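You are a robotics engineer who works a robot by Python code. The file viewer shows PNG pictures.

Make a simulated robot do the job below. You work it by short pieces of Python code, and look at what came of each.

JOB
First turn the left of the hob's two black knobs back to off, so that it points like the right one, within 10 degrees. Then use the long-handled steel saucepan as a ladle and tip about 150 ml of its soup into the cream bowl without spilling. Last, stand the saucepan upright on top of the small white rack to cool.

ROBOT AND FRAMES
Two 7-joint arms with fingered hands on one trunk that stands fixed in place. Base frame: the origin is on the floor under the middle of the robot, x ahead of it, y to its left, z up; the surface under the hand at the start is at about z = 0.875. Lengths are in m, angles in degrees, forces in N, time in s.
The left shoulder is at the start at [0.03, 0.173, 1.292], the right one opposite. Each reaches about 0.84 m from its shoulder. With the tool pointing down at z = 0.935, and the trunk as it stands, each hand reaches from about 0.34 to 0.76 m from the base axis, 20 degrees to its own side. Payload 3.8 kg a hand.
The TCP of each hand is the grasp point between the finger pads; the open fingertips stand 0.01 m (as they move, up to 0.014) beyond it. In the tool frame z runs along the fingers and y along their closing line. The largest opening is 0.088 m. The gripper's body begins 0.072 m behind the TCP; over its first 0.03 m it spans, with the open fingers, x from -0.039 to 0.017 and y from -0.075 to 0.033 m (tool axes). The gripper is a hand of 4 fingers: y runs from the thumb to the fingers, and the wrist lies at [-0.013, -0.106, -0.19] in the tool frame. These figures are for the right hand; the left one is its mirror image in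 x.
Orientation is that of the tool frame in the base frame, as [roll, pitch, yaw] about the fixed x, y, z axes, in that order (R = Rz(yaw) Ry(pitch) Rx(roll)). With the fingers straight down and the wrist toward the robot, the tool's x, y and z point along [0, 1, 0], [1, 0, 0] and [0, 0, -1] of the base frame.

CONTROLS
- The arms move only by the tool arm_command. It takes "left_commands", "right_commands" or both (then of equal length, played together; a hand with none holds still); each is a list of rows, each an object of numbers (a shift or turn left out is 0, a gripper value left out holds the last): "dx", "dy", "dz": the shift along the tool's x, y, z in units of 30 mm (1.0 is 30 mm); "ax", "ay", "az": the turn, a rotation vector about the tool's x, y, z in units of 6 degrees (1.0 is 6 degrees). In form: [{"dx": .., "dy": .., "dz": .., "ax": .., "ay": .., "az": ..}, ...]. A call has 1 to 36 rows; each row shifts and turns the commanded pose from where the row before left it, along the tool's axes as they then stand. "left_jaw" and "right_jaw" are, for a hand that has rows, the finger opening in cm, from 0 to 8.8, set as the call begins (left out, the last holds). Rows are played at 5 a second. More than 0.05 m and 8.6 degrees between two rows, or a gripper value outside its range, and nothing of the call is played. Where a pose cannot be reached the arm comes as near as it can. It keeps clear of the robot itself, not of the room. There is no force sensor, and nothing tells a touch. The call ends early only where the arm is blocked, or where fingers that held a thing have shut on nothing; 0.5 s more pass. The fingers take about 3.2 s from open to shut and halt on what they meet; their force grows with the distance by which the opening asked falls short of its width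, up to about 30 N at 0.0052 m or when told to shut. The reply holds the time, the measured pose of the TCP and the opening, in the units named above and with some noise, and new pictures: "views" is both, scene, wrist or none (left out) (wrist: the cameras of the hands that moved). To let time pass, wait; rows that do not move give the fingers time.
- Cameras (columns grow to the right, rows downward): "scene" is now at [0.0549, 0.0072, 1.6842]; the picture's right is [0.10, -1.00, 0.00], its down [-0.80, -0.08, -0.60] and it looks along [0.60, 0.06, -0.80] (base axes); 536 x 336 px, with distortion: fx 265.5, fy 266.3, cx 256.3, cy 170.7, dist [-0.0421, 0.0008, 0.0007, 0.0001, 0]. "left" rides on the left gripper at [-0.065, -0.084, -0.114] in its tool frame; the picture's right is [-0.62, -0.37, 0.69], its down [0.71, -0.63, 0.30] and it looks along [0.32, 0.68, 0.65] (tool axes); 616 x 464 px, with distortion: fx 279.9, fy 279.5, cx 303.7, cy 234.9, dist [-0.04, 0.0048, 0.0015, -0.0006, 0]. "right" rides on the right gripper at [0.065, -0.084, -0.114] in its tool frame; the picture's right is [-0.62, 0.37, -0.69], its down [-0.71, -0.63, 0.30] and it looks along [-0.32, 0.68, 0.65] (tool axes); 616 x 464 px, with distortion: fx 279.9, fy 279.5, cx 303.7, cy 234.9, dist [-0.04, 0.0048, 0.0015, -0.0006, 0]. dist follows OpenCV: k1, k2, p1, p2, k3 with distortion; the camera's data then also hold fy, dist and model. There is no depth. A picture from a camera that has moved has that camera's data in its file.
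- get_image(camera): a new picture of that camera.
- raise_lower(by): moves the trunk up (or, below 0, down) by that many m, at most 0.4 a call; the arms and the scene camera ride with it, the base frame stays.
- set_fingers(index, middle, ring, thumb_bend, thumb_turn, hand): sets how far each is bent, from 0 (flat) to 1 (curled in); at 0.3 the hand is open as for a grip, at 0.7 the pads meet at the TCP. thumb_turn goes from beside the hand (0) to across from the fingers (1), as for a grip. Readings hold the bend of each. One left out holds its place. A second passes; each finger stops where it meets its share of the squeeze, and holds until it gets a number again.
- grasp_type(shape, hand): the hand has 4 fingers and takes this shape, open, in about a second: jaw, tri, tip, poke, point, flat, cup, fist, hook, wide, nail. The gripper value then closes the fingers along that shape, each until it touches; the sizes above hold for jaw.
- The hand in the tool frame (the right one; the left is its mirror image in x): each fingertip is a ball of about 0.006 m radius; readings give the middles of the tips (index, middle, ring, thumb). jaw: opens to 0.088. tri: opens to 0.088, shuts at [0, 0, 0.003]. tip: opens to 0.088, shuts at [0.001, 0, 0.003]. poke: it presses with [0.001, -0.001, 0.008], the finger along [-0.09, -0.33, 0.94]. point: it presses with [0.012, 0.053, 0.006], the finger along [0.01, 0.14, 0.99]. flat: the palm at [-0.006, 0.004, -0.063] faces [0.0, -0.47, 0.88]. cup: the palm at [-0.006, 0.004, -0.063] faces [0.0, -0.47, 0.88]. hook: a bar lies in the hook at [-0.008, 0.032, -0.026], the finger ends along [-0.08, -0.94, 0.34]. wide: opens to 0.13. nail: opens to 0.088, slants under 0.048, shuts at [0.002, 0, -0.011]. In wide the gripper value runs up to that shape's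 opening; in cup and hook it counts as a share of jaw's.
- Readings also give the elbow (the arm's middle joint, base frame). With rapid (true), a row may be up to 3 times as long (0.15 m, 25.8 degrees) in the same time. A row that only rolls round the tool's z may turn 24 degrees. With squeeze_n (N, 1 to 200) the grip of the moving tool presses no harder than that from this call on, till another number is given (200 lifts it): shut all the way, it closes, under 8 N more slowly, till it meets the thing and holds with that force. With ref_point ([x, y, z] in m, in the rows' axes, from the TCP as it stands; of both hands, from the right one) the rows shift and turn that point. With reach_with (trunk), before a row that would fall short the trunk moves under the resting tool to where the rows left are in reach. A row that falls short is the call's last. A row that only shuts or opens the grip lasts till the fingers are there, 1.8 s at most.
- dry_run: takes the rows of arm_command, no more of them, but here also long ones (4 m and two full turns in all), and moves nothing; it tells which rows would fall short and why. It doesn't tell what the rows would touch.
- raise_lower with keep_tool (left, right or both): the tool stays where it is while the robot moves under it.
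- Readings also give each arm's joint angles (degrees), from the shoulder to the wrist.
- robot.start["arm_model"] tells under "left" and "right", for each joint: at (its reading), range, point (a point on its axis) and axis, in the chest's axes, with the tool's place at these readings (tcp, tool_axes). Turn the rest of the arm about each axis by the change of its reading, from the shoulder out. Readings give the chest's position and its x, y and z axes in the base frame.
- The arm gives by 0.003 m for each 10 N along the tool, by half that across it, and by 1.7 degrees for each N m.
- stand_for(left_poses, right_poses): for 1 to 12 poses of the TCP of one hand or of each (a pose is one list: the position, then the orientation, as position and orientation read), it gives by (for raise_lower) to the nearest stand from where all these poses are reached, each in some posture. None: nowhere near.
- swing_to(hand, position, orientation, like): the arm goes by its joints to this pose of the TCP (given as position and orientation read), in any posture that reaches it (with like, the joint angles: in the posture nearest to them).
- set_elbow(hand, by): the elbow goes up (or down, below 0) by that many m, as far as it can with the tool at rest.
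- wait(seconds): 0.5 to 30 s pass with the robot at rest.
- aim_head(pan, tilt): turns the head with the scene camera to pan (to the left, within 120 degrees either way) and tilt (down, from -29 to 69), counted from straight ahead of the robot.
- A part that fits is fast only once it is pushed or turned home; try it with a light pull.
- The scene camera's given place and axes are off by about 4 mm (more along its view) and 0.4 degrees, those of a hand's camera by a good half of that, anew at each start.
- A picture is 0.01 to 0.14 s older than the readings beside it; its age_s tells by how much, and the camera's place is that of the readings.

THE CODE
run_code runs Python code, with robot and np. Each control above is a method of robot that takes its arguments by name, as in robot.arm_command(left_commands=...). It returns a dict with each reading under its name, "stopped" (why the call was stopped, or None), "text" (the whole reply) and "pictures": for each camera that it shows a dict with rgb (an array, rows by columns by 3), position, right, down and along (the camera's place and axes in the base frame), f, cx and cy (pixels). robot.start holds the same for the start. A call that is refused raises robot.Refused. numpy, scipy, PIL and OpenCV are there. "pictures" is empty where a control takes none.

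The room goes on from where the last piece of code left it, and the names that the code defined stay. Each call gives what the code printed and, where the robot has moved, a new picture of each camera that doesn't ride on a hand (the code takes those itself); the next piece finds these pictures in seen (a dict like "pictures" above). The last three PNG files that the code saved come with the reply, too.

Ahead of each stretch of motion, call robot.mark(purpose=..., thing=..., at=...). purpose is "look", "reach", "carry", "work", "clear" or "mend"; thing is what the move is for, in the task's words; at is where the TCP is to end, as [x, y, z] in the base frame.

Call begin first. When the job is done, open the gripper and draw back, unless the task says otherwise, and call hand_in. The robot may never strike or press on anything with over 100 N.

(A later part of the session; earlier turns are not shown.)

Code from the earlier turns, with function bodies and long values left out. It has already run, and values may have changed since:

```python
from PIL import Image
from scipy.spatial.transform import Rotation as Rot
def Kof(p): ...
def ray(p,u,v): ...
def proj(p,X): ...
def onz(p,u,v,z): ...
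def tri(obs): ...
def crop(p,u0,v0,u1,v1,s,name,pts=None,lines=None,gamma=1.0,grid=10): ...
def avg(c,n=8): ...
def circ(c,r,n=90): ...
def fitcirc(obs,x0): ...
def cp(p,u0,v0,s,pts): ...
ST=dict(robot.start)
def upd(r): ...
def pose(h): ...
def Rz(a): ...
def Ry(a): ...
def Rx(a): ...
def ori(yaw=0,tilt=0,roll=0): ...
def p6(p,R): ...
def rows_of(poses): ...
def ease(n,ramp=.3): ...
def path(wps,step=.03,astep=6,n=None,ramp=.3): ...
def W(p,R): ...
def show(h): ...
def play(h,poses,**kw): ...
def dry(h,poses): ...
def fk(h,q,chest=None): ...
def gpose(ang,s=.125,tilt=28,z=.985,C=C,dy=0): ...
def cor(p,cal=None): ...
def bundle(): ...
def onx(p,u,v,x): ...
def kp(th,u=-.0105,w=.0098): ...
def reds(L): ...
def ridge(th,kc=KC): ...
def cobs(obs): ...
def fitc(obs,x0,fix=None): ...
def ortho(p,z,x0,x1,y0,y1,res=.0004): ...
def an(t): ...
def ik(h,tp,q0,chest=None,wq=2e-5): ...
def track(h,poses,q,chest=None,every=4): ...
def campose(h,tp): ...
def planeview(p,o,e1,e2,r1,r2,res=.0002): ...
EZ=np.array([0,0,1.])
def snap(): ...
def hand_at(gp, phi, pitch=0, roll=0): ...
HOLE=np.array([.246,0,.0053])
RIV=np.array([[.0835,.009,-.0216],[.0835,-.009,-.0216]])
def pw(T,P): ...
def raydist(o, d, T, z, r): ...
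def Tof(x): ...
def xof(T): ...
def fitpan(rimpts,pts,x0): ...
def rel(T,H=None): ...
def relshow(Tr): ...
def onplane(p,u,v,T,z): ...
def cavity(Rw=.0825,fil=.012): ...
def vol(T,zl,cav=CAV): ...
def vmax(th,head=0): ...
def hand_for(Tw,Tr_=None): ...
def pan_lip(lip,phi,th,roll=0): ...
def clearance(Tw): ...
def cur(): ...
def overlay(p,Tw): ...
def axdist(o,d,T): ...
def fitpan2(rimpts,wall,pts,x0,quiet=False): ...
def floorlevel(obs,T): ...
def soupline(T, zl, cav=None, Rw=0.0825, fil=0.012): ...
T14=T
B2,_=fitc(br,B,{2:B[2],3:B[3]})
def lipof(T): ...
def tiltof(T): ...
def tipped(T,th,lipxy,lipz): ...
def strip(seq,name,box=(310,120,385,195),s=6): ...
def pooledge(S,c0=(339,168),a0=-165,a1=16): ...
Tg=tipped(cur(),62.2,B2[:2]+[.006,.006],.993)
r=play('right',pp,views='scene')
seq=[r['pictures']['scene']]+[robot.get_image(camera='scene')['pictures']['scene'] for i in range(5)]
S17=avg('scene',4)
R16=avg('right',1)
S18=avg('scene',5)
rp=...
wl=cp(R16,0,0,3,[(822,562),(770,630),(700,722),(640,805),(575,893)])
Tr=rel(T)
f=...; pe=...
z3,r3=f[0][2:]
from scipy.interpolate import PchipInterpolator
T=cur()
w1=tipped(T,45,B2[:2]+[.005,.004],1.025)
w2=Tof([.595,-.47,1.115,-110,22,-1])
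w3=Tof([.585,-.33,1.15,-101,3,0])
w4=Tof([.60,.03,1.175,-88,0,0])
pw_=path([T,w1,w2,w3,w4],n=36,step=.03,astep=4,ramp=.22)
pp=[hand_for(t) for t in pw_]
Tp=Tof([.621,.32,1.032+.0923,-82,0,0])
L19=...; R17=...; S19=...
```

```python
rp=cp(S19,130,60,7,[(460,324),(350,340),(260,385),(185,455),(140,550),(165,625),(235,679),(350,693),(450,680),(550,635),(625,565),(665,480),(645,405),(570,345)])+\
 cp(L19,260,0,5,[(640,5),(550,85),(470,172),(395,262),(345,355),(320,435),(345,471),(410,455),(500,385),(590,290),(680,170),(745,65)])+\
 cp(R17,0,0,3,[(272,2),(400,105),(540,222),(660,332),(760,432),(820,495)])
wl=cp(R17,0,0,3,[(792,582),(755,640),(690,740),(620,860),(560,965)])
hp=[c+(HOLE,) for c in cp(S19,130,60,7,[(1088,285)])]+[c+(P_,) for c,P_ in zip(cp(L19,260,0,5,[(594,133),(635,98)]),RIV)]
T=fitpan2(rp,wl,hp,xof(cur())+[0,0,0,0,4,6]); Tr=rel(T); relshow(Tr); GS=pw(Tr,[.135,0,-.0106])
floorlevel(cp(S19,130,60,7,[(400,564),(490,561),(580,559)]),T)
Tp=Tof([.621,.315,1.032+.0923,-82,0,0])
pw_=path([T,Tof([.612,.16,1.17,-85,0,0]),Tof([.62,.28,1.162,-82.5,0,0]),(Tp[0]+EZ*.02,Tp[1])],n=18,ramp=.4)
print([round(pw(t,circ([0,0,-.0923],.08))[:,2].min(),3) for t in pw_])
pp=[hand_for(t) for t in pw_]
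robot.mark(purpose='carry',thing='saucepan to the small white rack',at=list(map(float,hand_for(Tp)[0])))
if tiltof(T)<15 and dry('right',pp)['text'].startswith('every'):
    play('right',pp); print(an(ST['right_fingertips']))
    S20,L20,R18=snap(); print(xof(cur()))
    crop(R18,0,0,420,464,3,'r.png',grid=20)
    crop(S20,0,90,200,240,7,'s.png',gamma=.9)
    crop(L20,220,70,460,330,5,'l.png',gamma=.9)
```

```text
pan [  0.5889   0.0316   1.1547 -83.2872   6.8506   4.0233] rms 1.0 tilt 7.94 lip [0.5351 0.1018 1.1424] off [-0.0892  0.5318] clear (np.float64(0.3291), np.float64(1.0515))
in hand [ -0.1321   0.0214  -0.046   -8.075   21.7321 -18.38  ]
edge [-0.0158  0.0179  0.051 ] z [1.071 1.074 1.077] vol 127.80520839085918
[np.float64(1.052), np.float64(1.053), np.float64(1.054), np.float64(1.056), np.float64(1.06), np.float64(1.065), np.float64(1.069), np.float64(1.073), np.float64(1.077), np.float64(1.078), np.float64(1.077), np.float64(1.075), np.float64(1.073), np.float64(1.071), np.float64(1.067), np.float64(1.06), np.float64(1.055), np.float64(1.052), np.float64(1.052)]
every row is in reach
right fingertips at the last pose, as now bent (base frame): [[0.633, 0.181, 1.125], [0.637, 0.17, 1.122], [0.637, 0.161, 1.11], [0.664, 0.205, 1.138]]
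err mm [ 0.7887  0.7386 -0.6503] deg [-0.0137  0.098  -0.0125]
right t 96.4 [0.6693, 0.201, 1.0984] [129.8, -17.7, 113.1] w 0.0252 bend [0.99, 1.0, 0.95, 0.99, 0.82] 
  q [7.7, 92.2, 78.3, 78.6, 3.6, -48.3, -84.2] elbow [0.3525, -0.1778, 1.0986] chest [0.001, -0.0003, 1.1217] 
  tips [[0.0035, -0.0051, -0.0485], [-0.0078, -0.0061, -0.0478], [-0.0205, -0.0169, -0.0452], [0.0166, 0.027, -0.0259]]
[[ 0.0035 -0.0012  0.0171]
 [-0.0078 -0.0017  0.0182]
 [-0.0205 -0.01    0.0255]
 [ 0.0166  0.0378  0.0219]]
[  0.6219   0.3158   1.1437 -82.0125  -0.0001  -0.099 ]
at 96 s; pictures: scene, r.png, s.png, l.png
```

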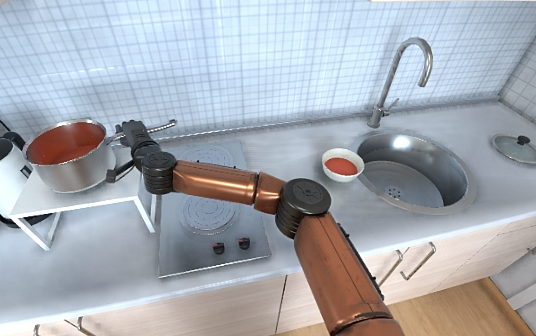

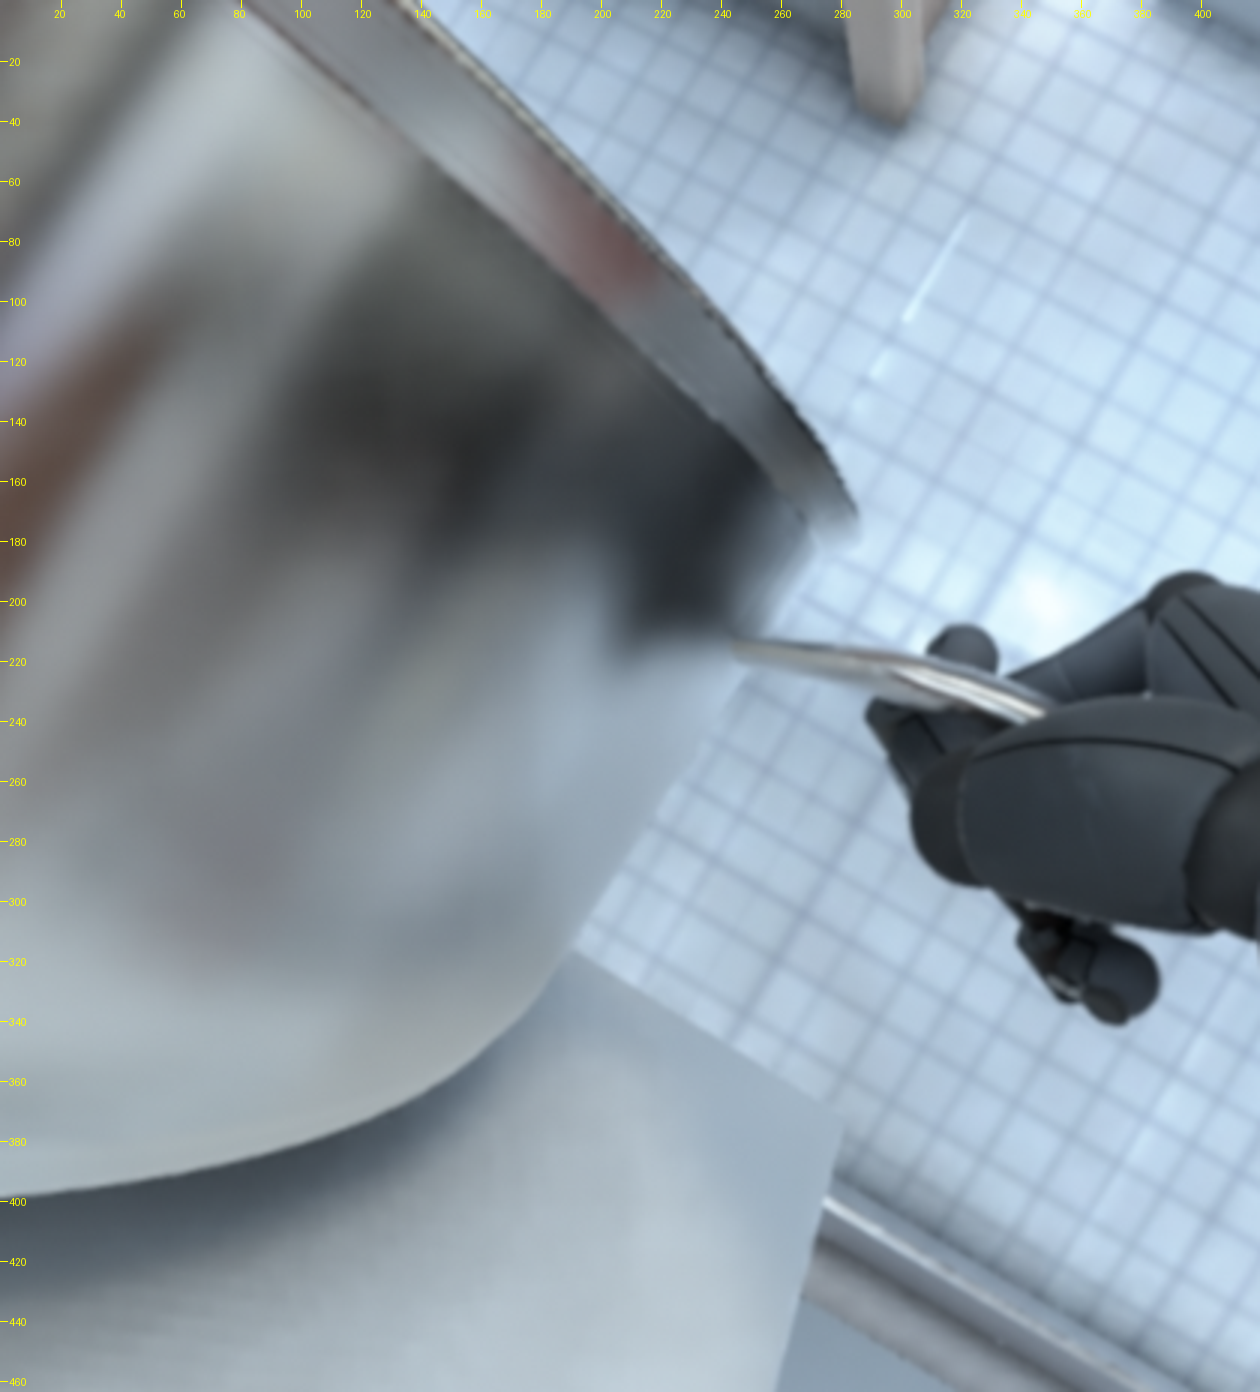

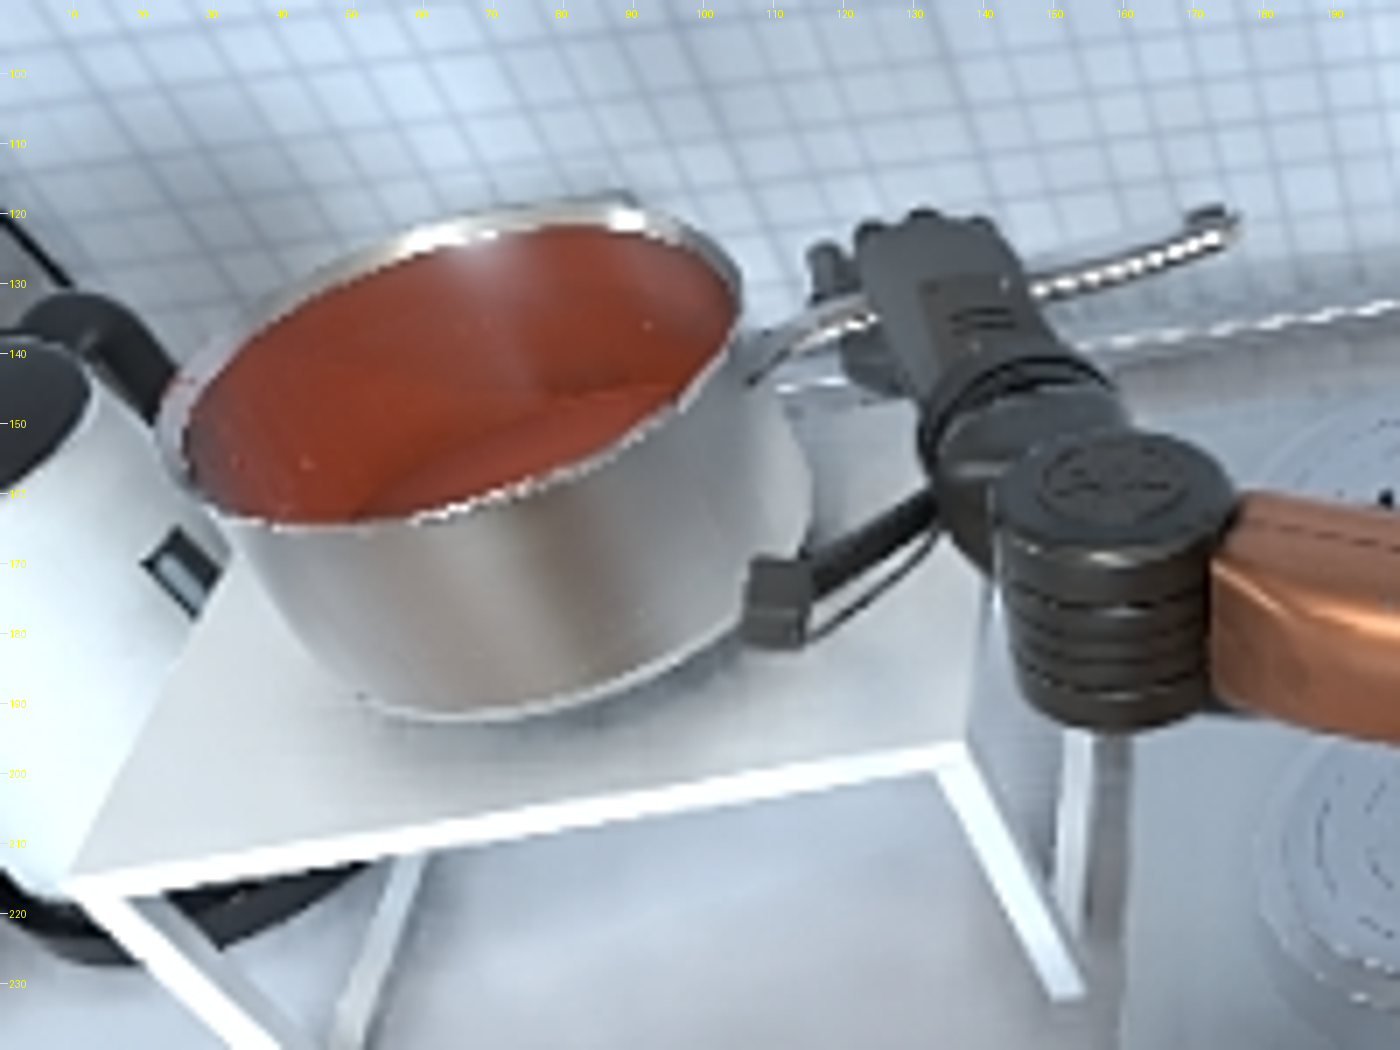

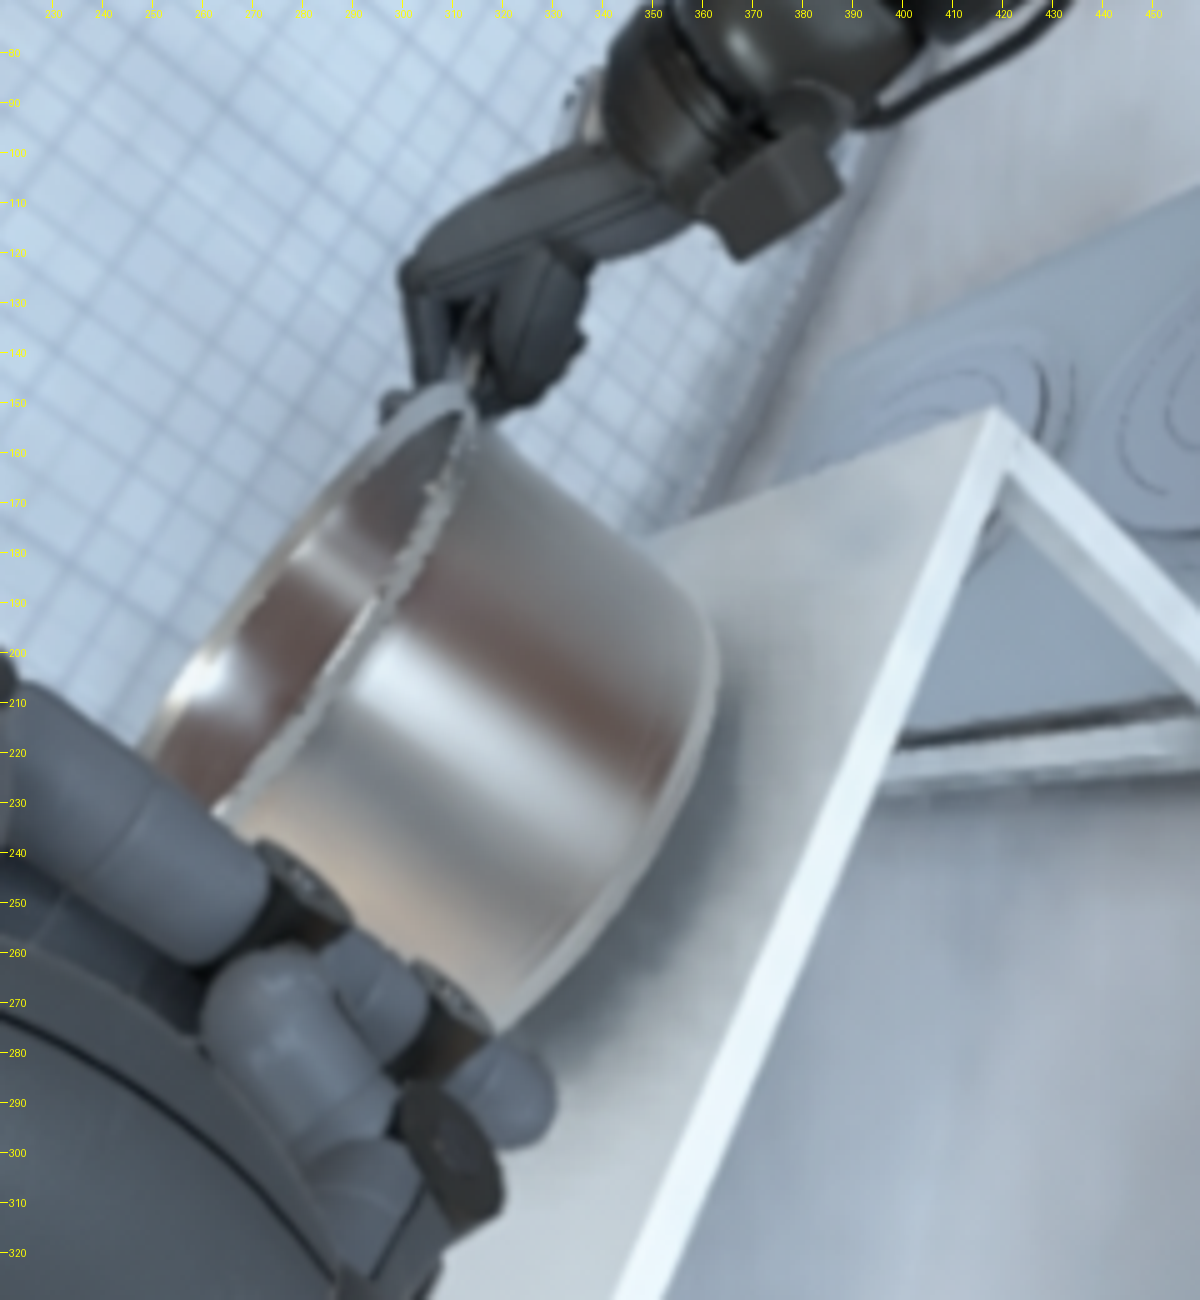

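```python
rp=cp(S20,0,90,7,[(580,202),(480,212),(380,243),(290,292),(200,357),(158,430),(180,485),(240,520),(330,530),(440,520),(540,488),(630,445),(700,385),(744,300),(725,250),(660,210)])+\
 cp(L20,220,70,5,[(450,380),(390,420),(320,493),(250,575),(180,675),(138,745),(225,815),(290,735),(350,650),(410,555),(455,470),(472,410)])+\
 cp(R18,0,0,3,[(410,2),(520,102),(630,212),(730,325),(800,415),(845,485)])
wl=cp(R18,0,0,3,[(800,580),(735,690),(670,790),(605,890),(560,965)])
hp=[c+(HOLE,) for c in cp(S20,0,90,7,[(1205,214)])+cp(L20,220,70,5,[(573,97)])]
T=fitpan2(rp,wl,hp,xof(cur())); Tr=rel(T); relshow(Tr)
print(pw(T,[0,0,-.0923]),pw(T,circ([0,0,-.0923],.075))[:,2].min())
print('rack',tri(cobs([(L20,418.3,151),(S20,137.3,195.5)])),onz(cor(R18),280.5,374.5,1.032))
print(an(pw(Tr,[[s,0,-.0106] for s in (.11,.125,.14,.16,.18)])))
crop(S20,300,120,460,225,8,'s.png')
```

```text
pan [  0.6198   0.3108   1.1491 -80.8034  -1.9625  -1.2058] rms 0.96 tilt 2.3 lip [0.6781 0.2431 1.1456] off [0.0539 0.6731] clear (np.float64(0.6016), np.float64(1.0533))
in hand [ -0.1302   0.0203  -0.0387  -7.5108  19.4885 -19.7062]
[0.6174 0.3137 1.0569] 1.0539095303848174
rack (array([0.5221, 0.1758, 1.0317]), [0.0003, 0.0003]) [0.7233 0.1726 1.032 ]
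[[ 0.0245  0.0108  0.0184]
 [ 0.0105  0.0089  0.0134]
 [-0.0035  0.007   0.0084]
 [-0.0222  0.0046  0.0018]
 [-0.0409  0.0021 -0.0049]]
at 96 s; pictures: s.png
```

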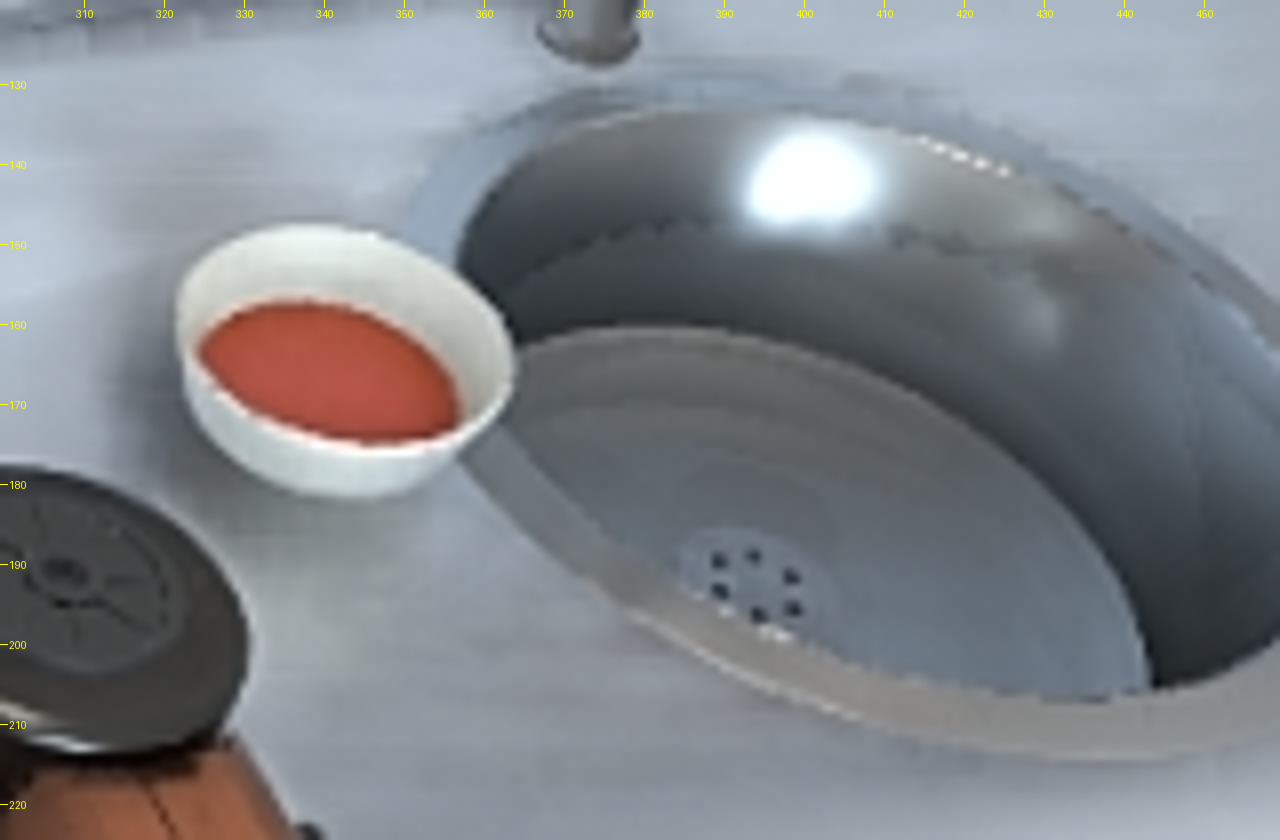

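```python
Tp=Tof([.621,.315,1.032+.0923+.0005,-81,0.5,0])
Hd=hand_for(Tp); piv=pw(Tp,[.16,0,-.005]); D=Rot.from_rotvec(Tp[1].apply([0,-1,0])*np.radians(6))
He=(piv+D.apply(Hd[0]-piv),D*Hd[1])
pp=path([pose('right'),Hd,He],step=.004,astep=1.5,n=13,ramp=.35)
robot.mark(purpose='carry',thing='saucepan to the small white rack',at=list(map(float,He[0])))
play('right',pp); print(an(ST['right_fingertips']))
S21,L21,R19=snap()
crop(R19,0,0,420,464,3,'r.png',grid=20,pts=overlay(R19,Tp))
crop(S21,0,90,200,240,7,'s.png',gamma=.9,pts=overlay(S21,Tp))
crop(L21,220,70,460,330,5,'l.png',gamma=.9,pts=overlay(L21,Tp))
```

```text
err mm [-1.3759 -1.0946  2.8604] deg [1.1008 0.4918 0.257 ]
right t 99.1 [0.6707, 0.1975, 1.0785] [130.7, -10.4, 113.0] w 0.0246 bend [1.0, 1.0, 0.95, 1.0, 0.8] 
  q [7.5, 92.0, 74.8, 78.2, 2.9, -48.4, -87.8] elbow [0.3525, -0.1748, 1.1035] chest [0.0008, -0.0005, 1.1243] 
  tips [[0.0049, -0.0042, -0.0492], [-0.0078, -0.0061, -0.0478], [-0.0205, -0.0169, -0.0452], [0.0168, 0.0284, -0.0287]]
[[ 0.0049 -0.0007  0.016 ]
 [-0.0078 -0.0017  0.0182]
 [-0.0205 -0.01    0.0255]
 [ 0.0168  0.0377  0.0188]]
at 99 s; pictures: scene, r.png, s.png, l.png
```

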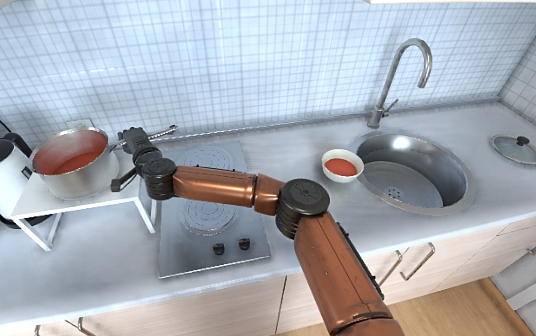

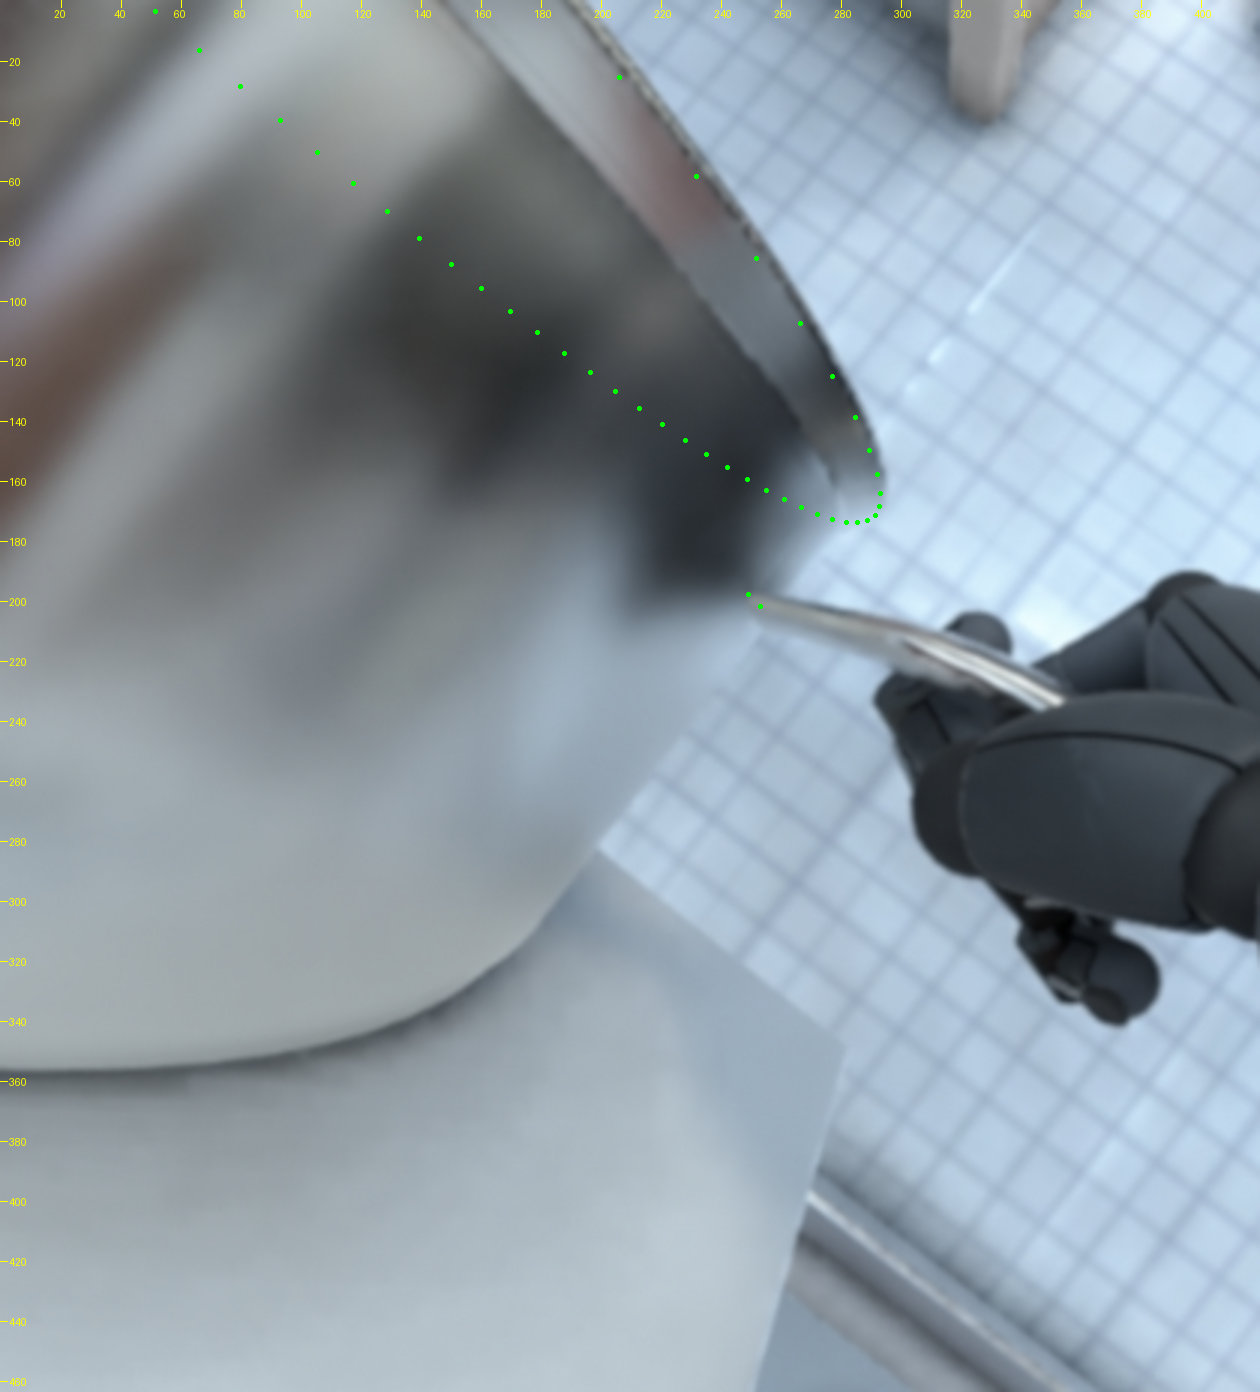

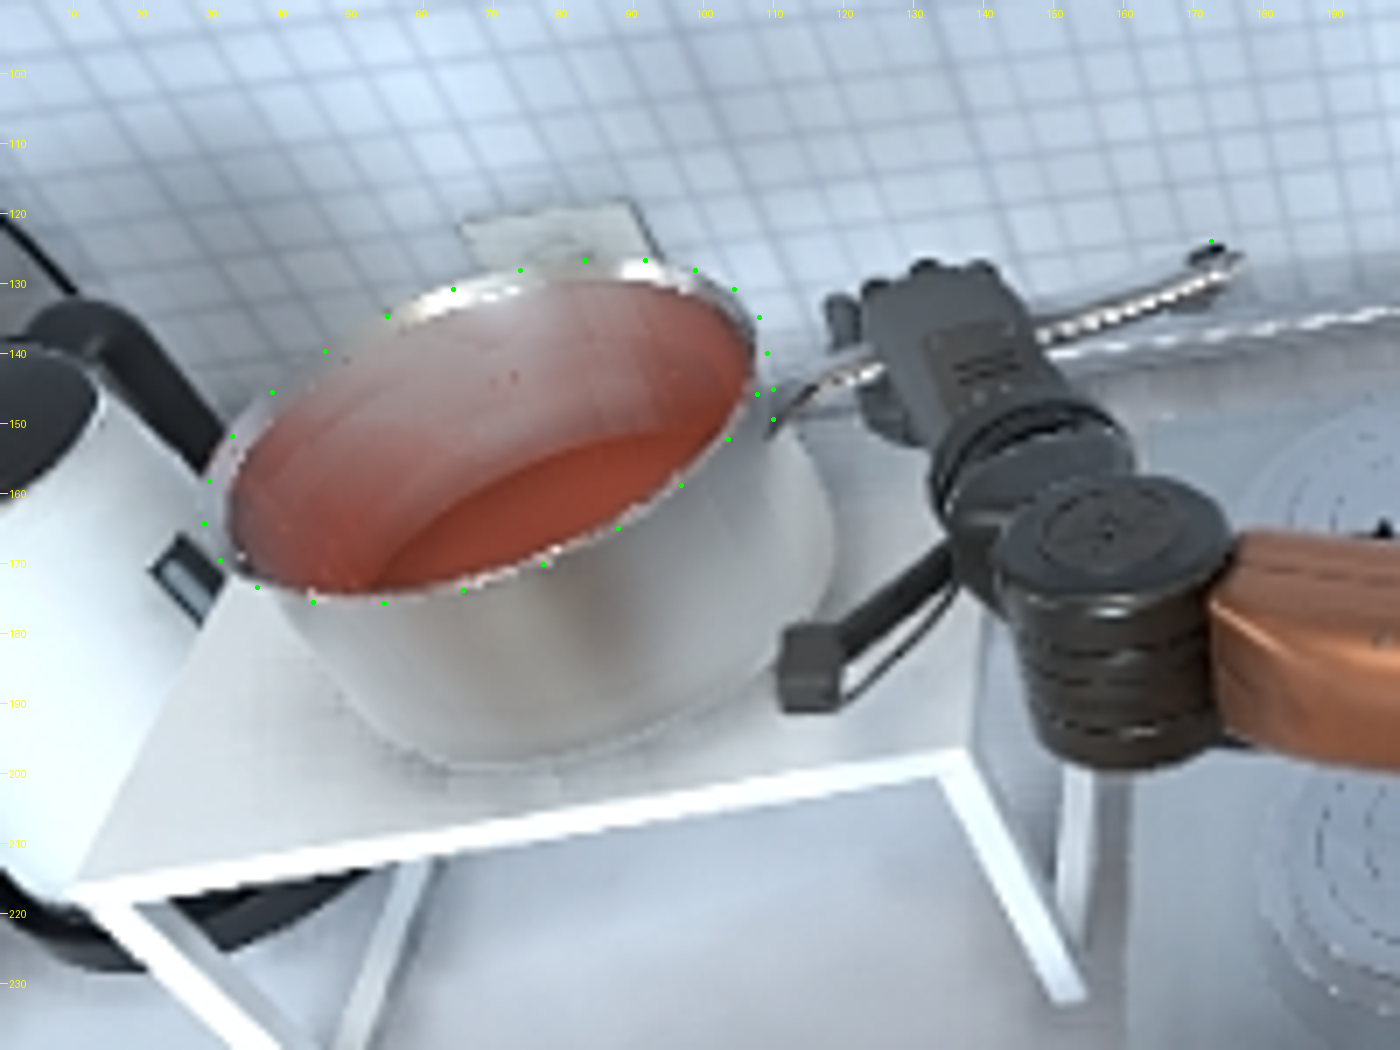

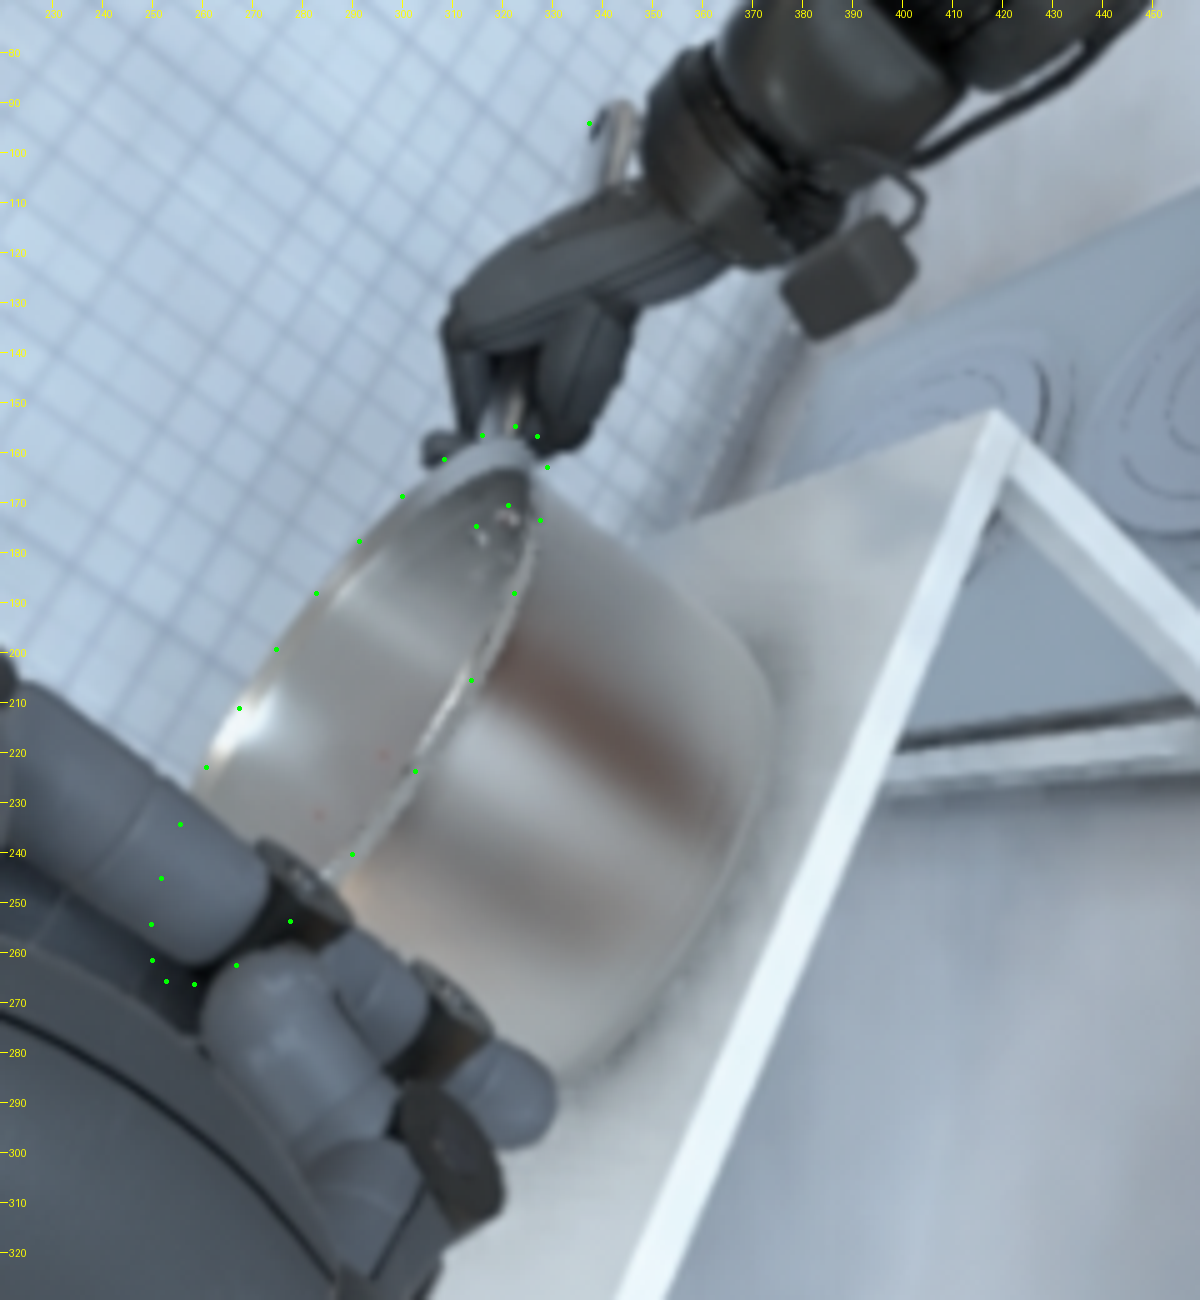

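```python
p,R=pose('right'); Tq=Tof([.621,.315,1.1243,-81,0,0])
tips=np.array([[.005,.049,.002],[.005,0,.003],[0,-.05,.001],[.0187,-.039,.002],[.022,-.007,.003]])
Pw=p+R.apply(tips); Pp=Tq[1].inv().apply(Pw-Tq[0]); rad=np.hypot(Pp[:,0],Pp[:,1]); print(Pw,rad)
print('handle in tool',R.inv().apply(pw(Tq,[[s,0,-.0106] for s in (.12,.14,.16,.18)])-p))
out=p-R.apply([0,0,.10])
robot.mark(purpose='clear',thing='long-handled steel saucepan',at=list(map(float,out)))
if rad.min()>.095 and Pw[:,2].min()>1.039:
    upd(robot.grasp_type(shape='jaw',hand='right')); show('right')
    if ST['right_grip_width']<.075: upd(robot.wait(seconds=1)); show('right')
    S22,L22,R20=snap()
    Image.fromarray(R20['rgb']).resize((1232,928),Image.LANCZOS).save('r.png')
    crop(L22,220,70,460,330,5,'l.png',gamma=.9,pts=overlay(L22,Tp))
```

```text
[[0.7021 0.2091 1.1147]
 [0.6707 0.2032 1.0775]
 [0.6387 0.1915 1.0406]
 [0.6393 0.2102 1.0515]
 [0.6596 0.2177 1.0753]] [0.1334 0.1223 0.1248 0.1064 0.1047]
handle in tool [[ 0.0173  0.0059 -0.0432]
 [-0.0018  0.0054 -0.0491]
 [-0.0209  0.0049 -0.0551]
 [-0.0399  0.0044 -0.061 ]]
right t 100.0 [0.6708, 0.1972, 1.0786] [130.9, -9.2, 112.9] w 0.0817 bend [0.34, 0.33, 0.35, 0.33, 0.95] 
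  q [7.2, 91.4, 74.2, 77.9, 3.6, -48.4, -88.6] elbow [0.3542, -0.1743, 1.1042] chest [0.0004, -0.0009, 1.1242] 
  tips [[0.006, 0.0447, 0.0038], [-0.0088, 0.0459, 0.0042], [-0.0232, 0.0444, 0.0018], [0.0034, -0.0449, 0.0032]]
at 100 s; pictures: scene, r.png, l.png
```

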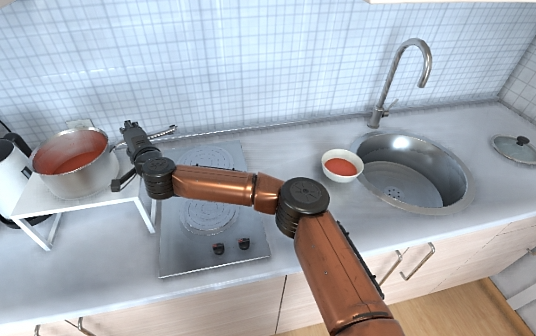

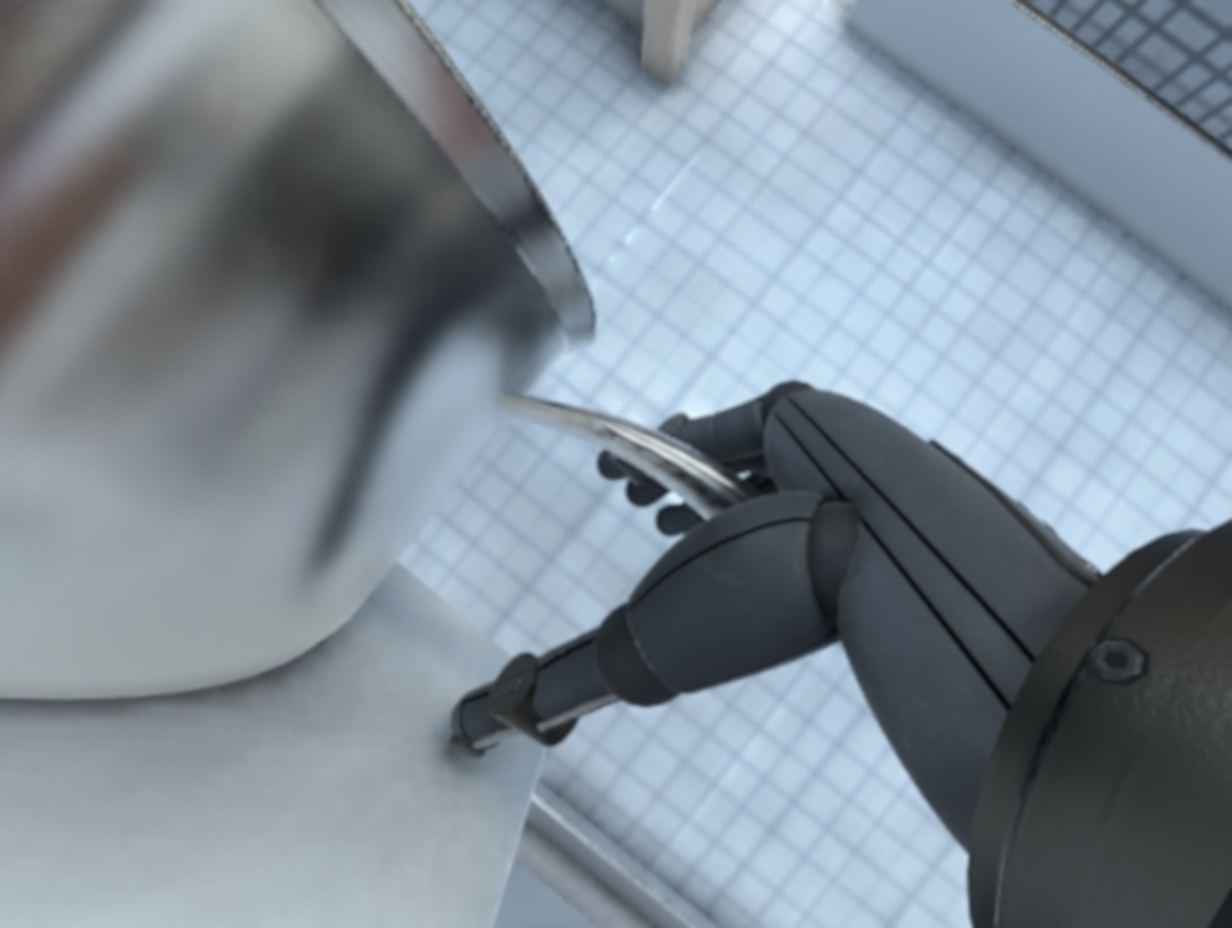

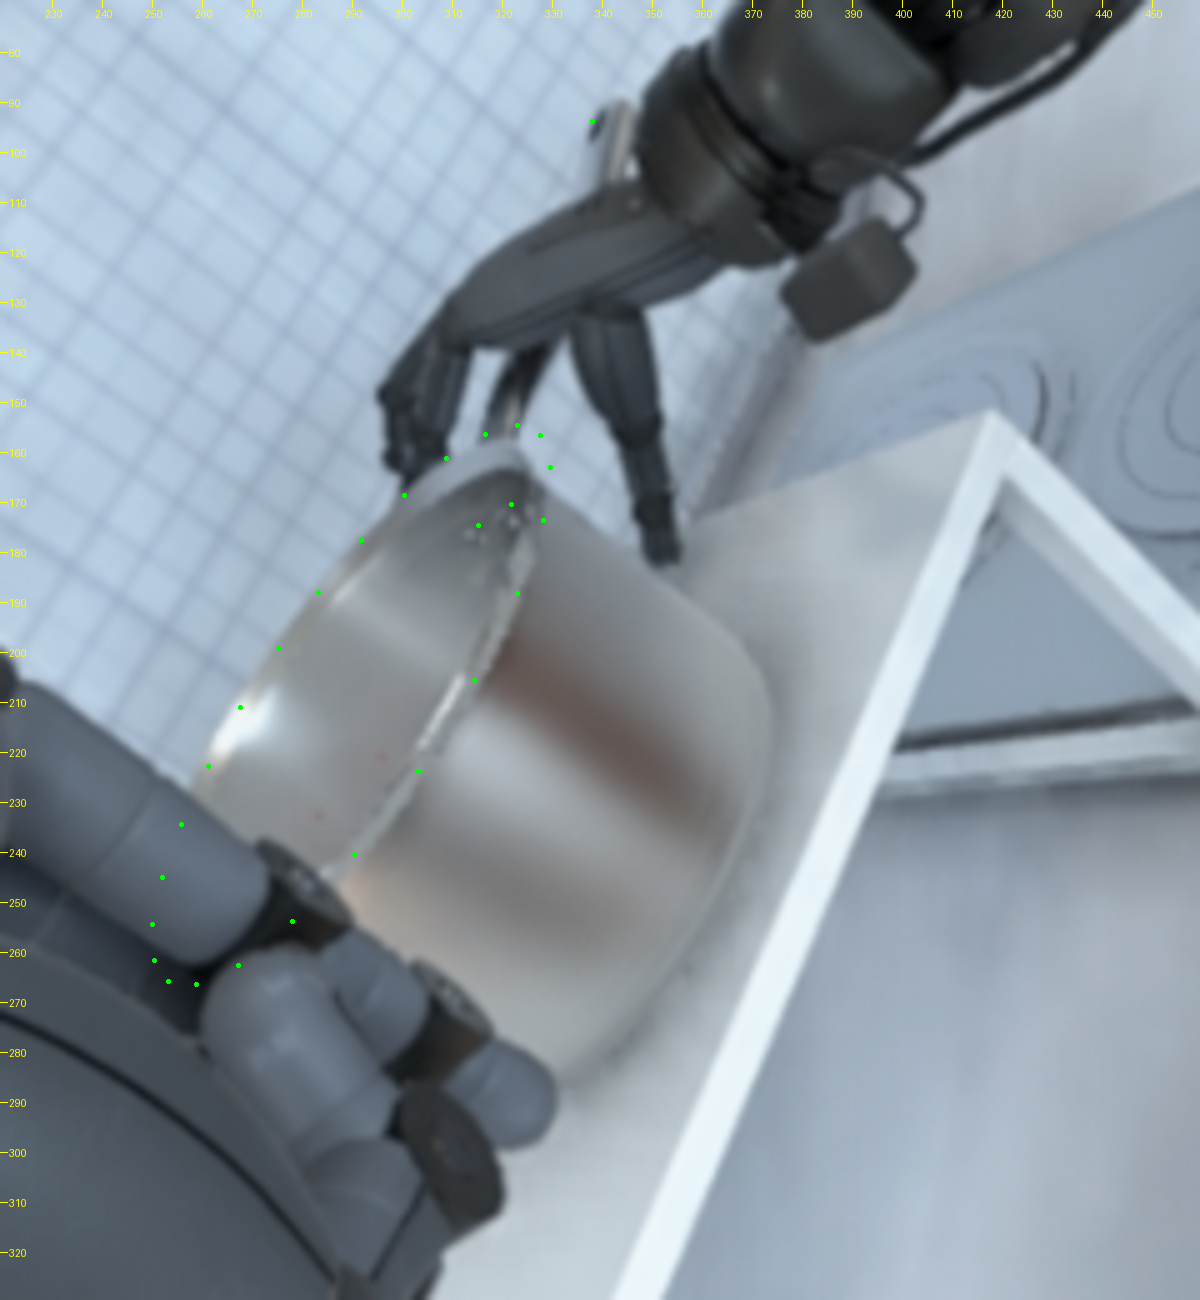

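```python
p,R=pose('right'); out=p-R.apply([0,0,.085])+EZ*.008
end=W([.53,.02,1.21],ori(15,38))
pp=path([pose('right'),(out,R),end],step=.028,ramp=.4)
robot.mark(purpose='clear',thing='long-handled steel saucepan',at=list(map(float,end[0])))
if dry('right',pp)['text'].startswith('every'):
    play('right',pp)
    upd(robot.grasp_type(shape='jaw',hand='left')); show('left')
S23,L23,R21=snap()
Image.fromarray(S23['rgb']).resize((1608,1008),Image.LANCZOS).save('s.png')
Image.fromarray(L23['rgb']).resize((1232,928),Image.LANCZOS).save('l.png')
crop(L23,545,45,605,125,12,'r.png',gamma=.6,lines=[proj(cor(L23),l) for l in ridge(90)[:1]+ridge(90,[.4243,-.0635])[:1]])
print(fitc(pooledge(S20,a0=-160),[.62,-.43,.895,.05],{0:B2[0],1:B2[1]}))
```

```text
every row is in reach
right fingertips at the last pose, as now bent (base frame): [[0.565, 0.036, 1.233], [0.571, 0.022, 1.234], [0.572, 0.008, 1.237], [0.495, 0.012, 1.177]]
STOPPED stopped in row 1 (right hand): the held thing left the tool; the commanded pose is now the measured one
err mm [ 140.6  177.4 -131.3] deg [12.2015 -7.334   6.7853]
right t 100.5 [0.6706, 0.1974, 1.0787] [131.1, -9.2, 112.7] w 0.083 bend [0.3, 0.3, 0.3, 0.33, 0.97] 
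  q [7.1, 91.4, 74.2, 77.9, 3.7, -48.4, -88.7] elbow [0.3542, -0.1743, 1.1042] chest [0.0003, -0.0008, 1.1242] 
  tips [[0.0049, 0.0492, 0.0012], [-0.0091, 0.0502, 0.0033], [-0.0226, 0.0501, -0.0003], [0.0005, -0.0493, 0.0027]]
left t 101.4 [0.4023, 0.4187, 1.1512] [159.0, 0.2, 53.2] w 0.0796 bend [0.32, 0.36, 0.38, 0.34, 0.97] 
  q [-16.3, 31.4, -91.7, 97.4, -101.9, -95.6, 55.9] elbow [0.2012, 0.2551, 1.3883] chest [0.0004, -0.0008, 1.1242] 
  tips [[-0.0052, 0.0477, 0.0034], [0.009, 0.0426, 0.004], [0.0232, 0.0417, 0.0006], [-0.0001, -0.0461, 0.0018]]
(array([ 0.6232, -0.43  ,  0.903 ,  0.0557]), np.float64(0.21115077284379358))
at 102 s; pictures: scene, s.png, l.png, r.png
```

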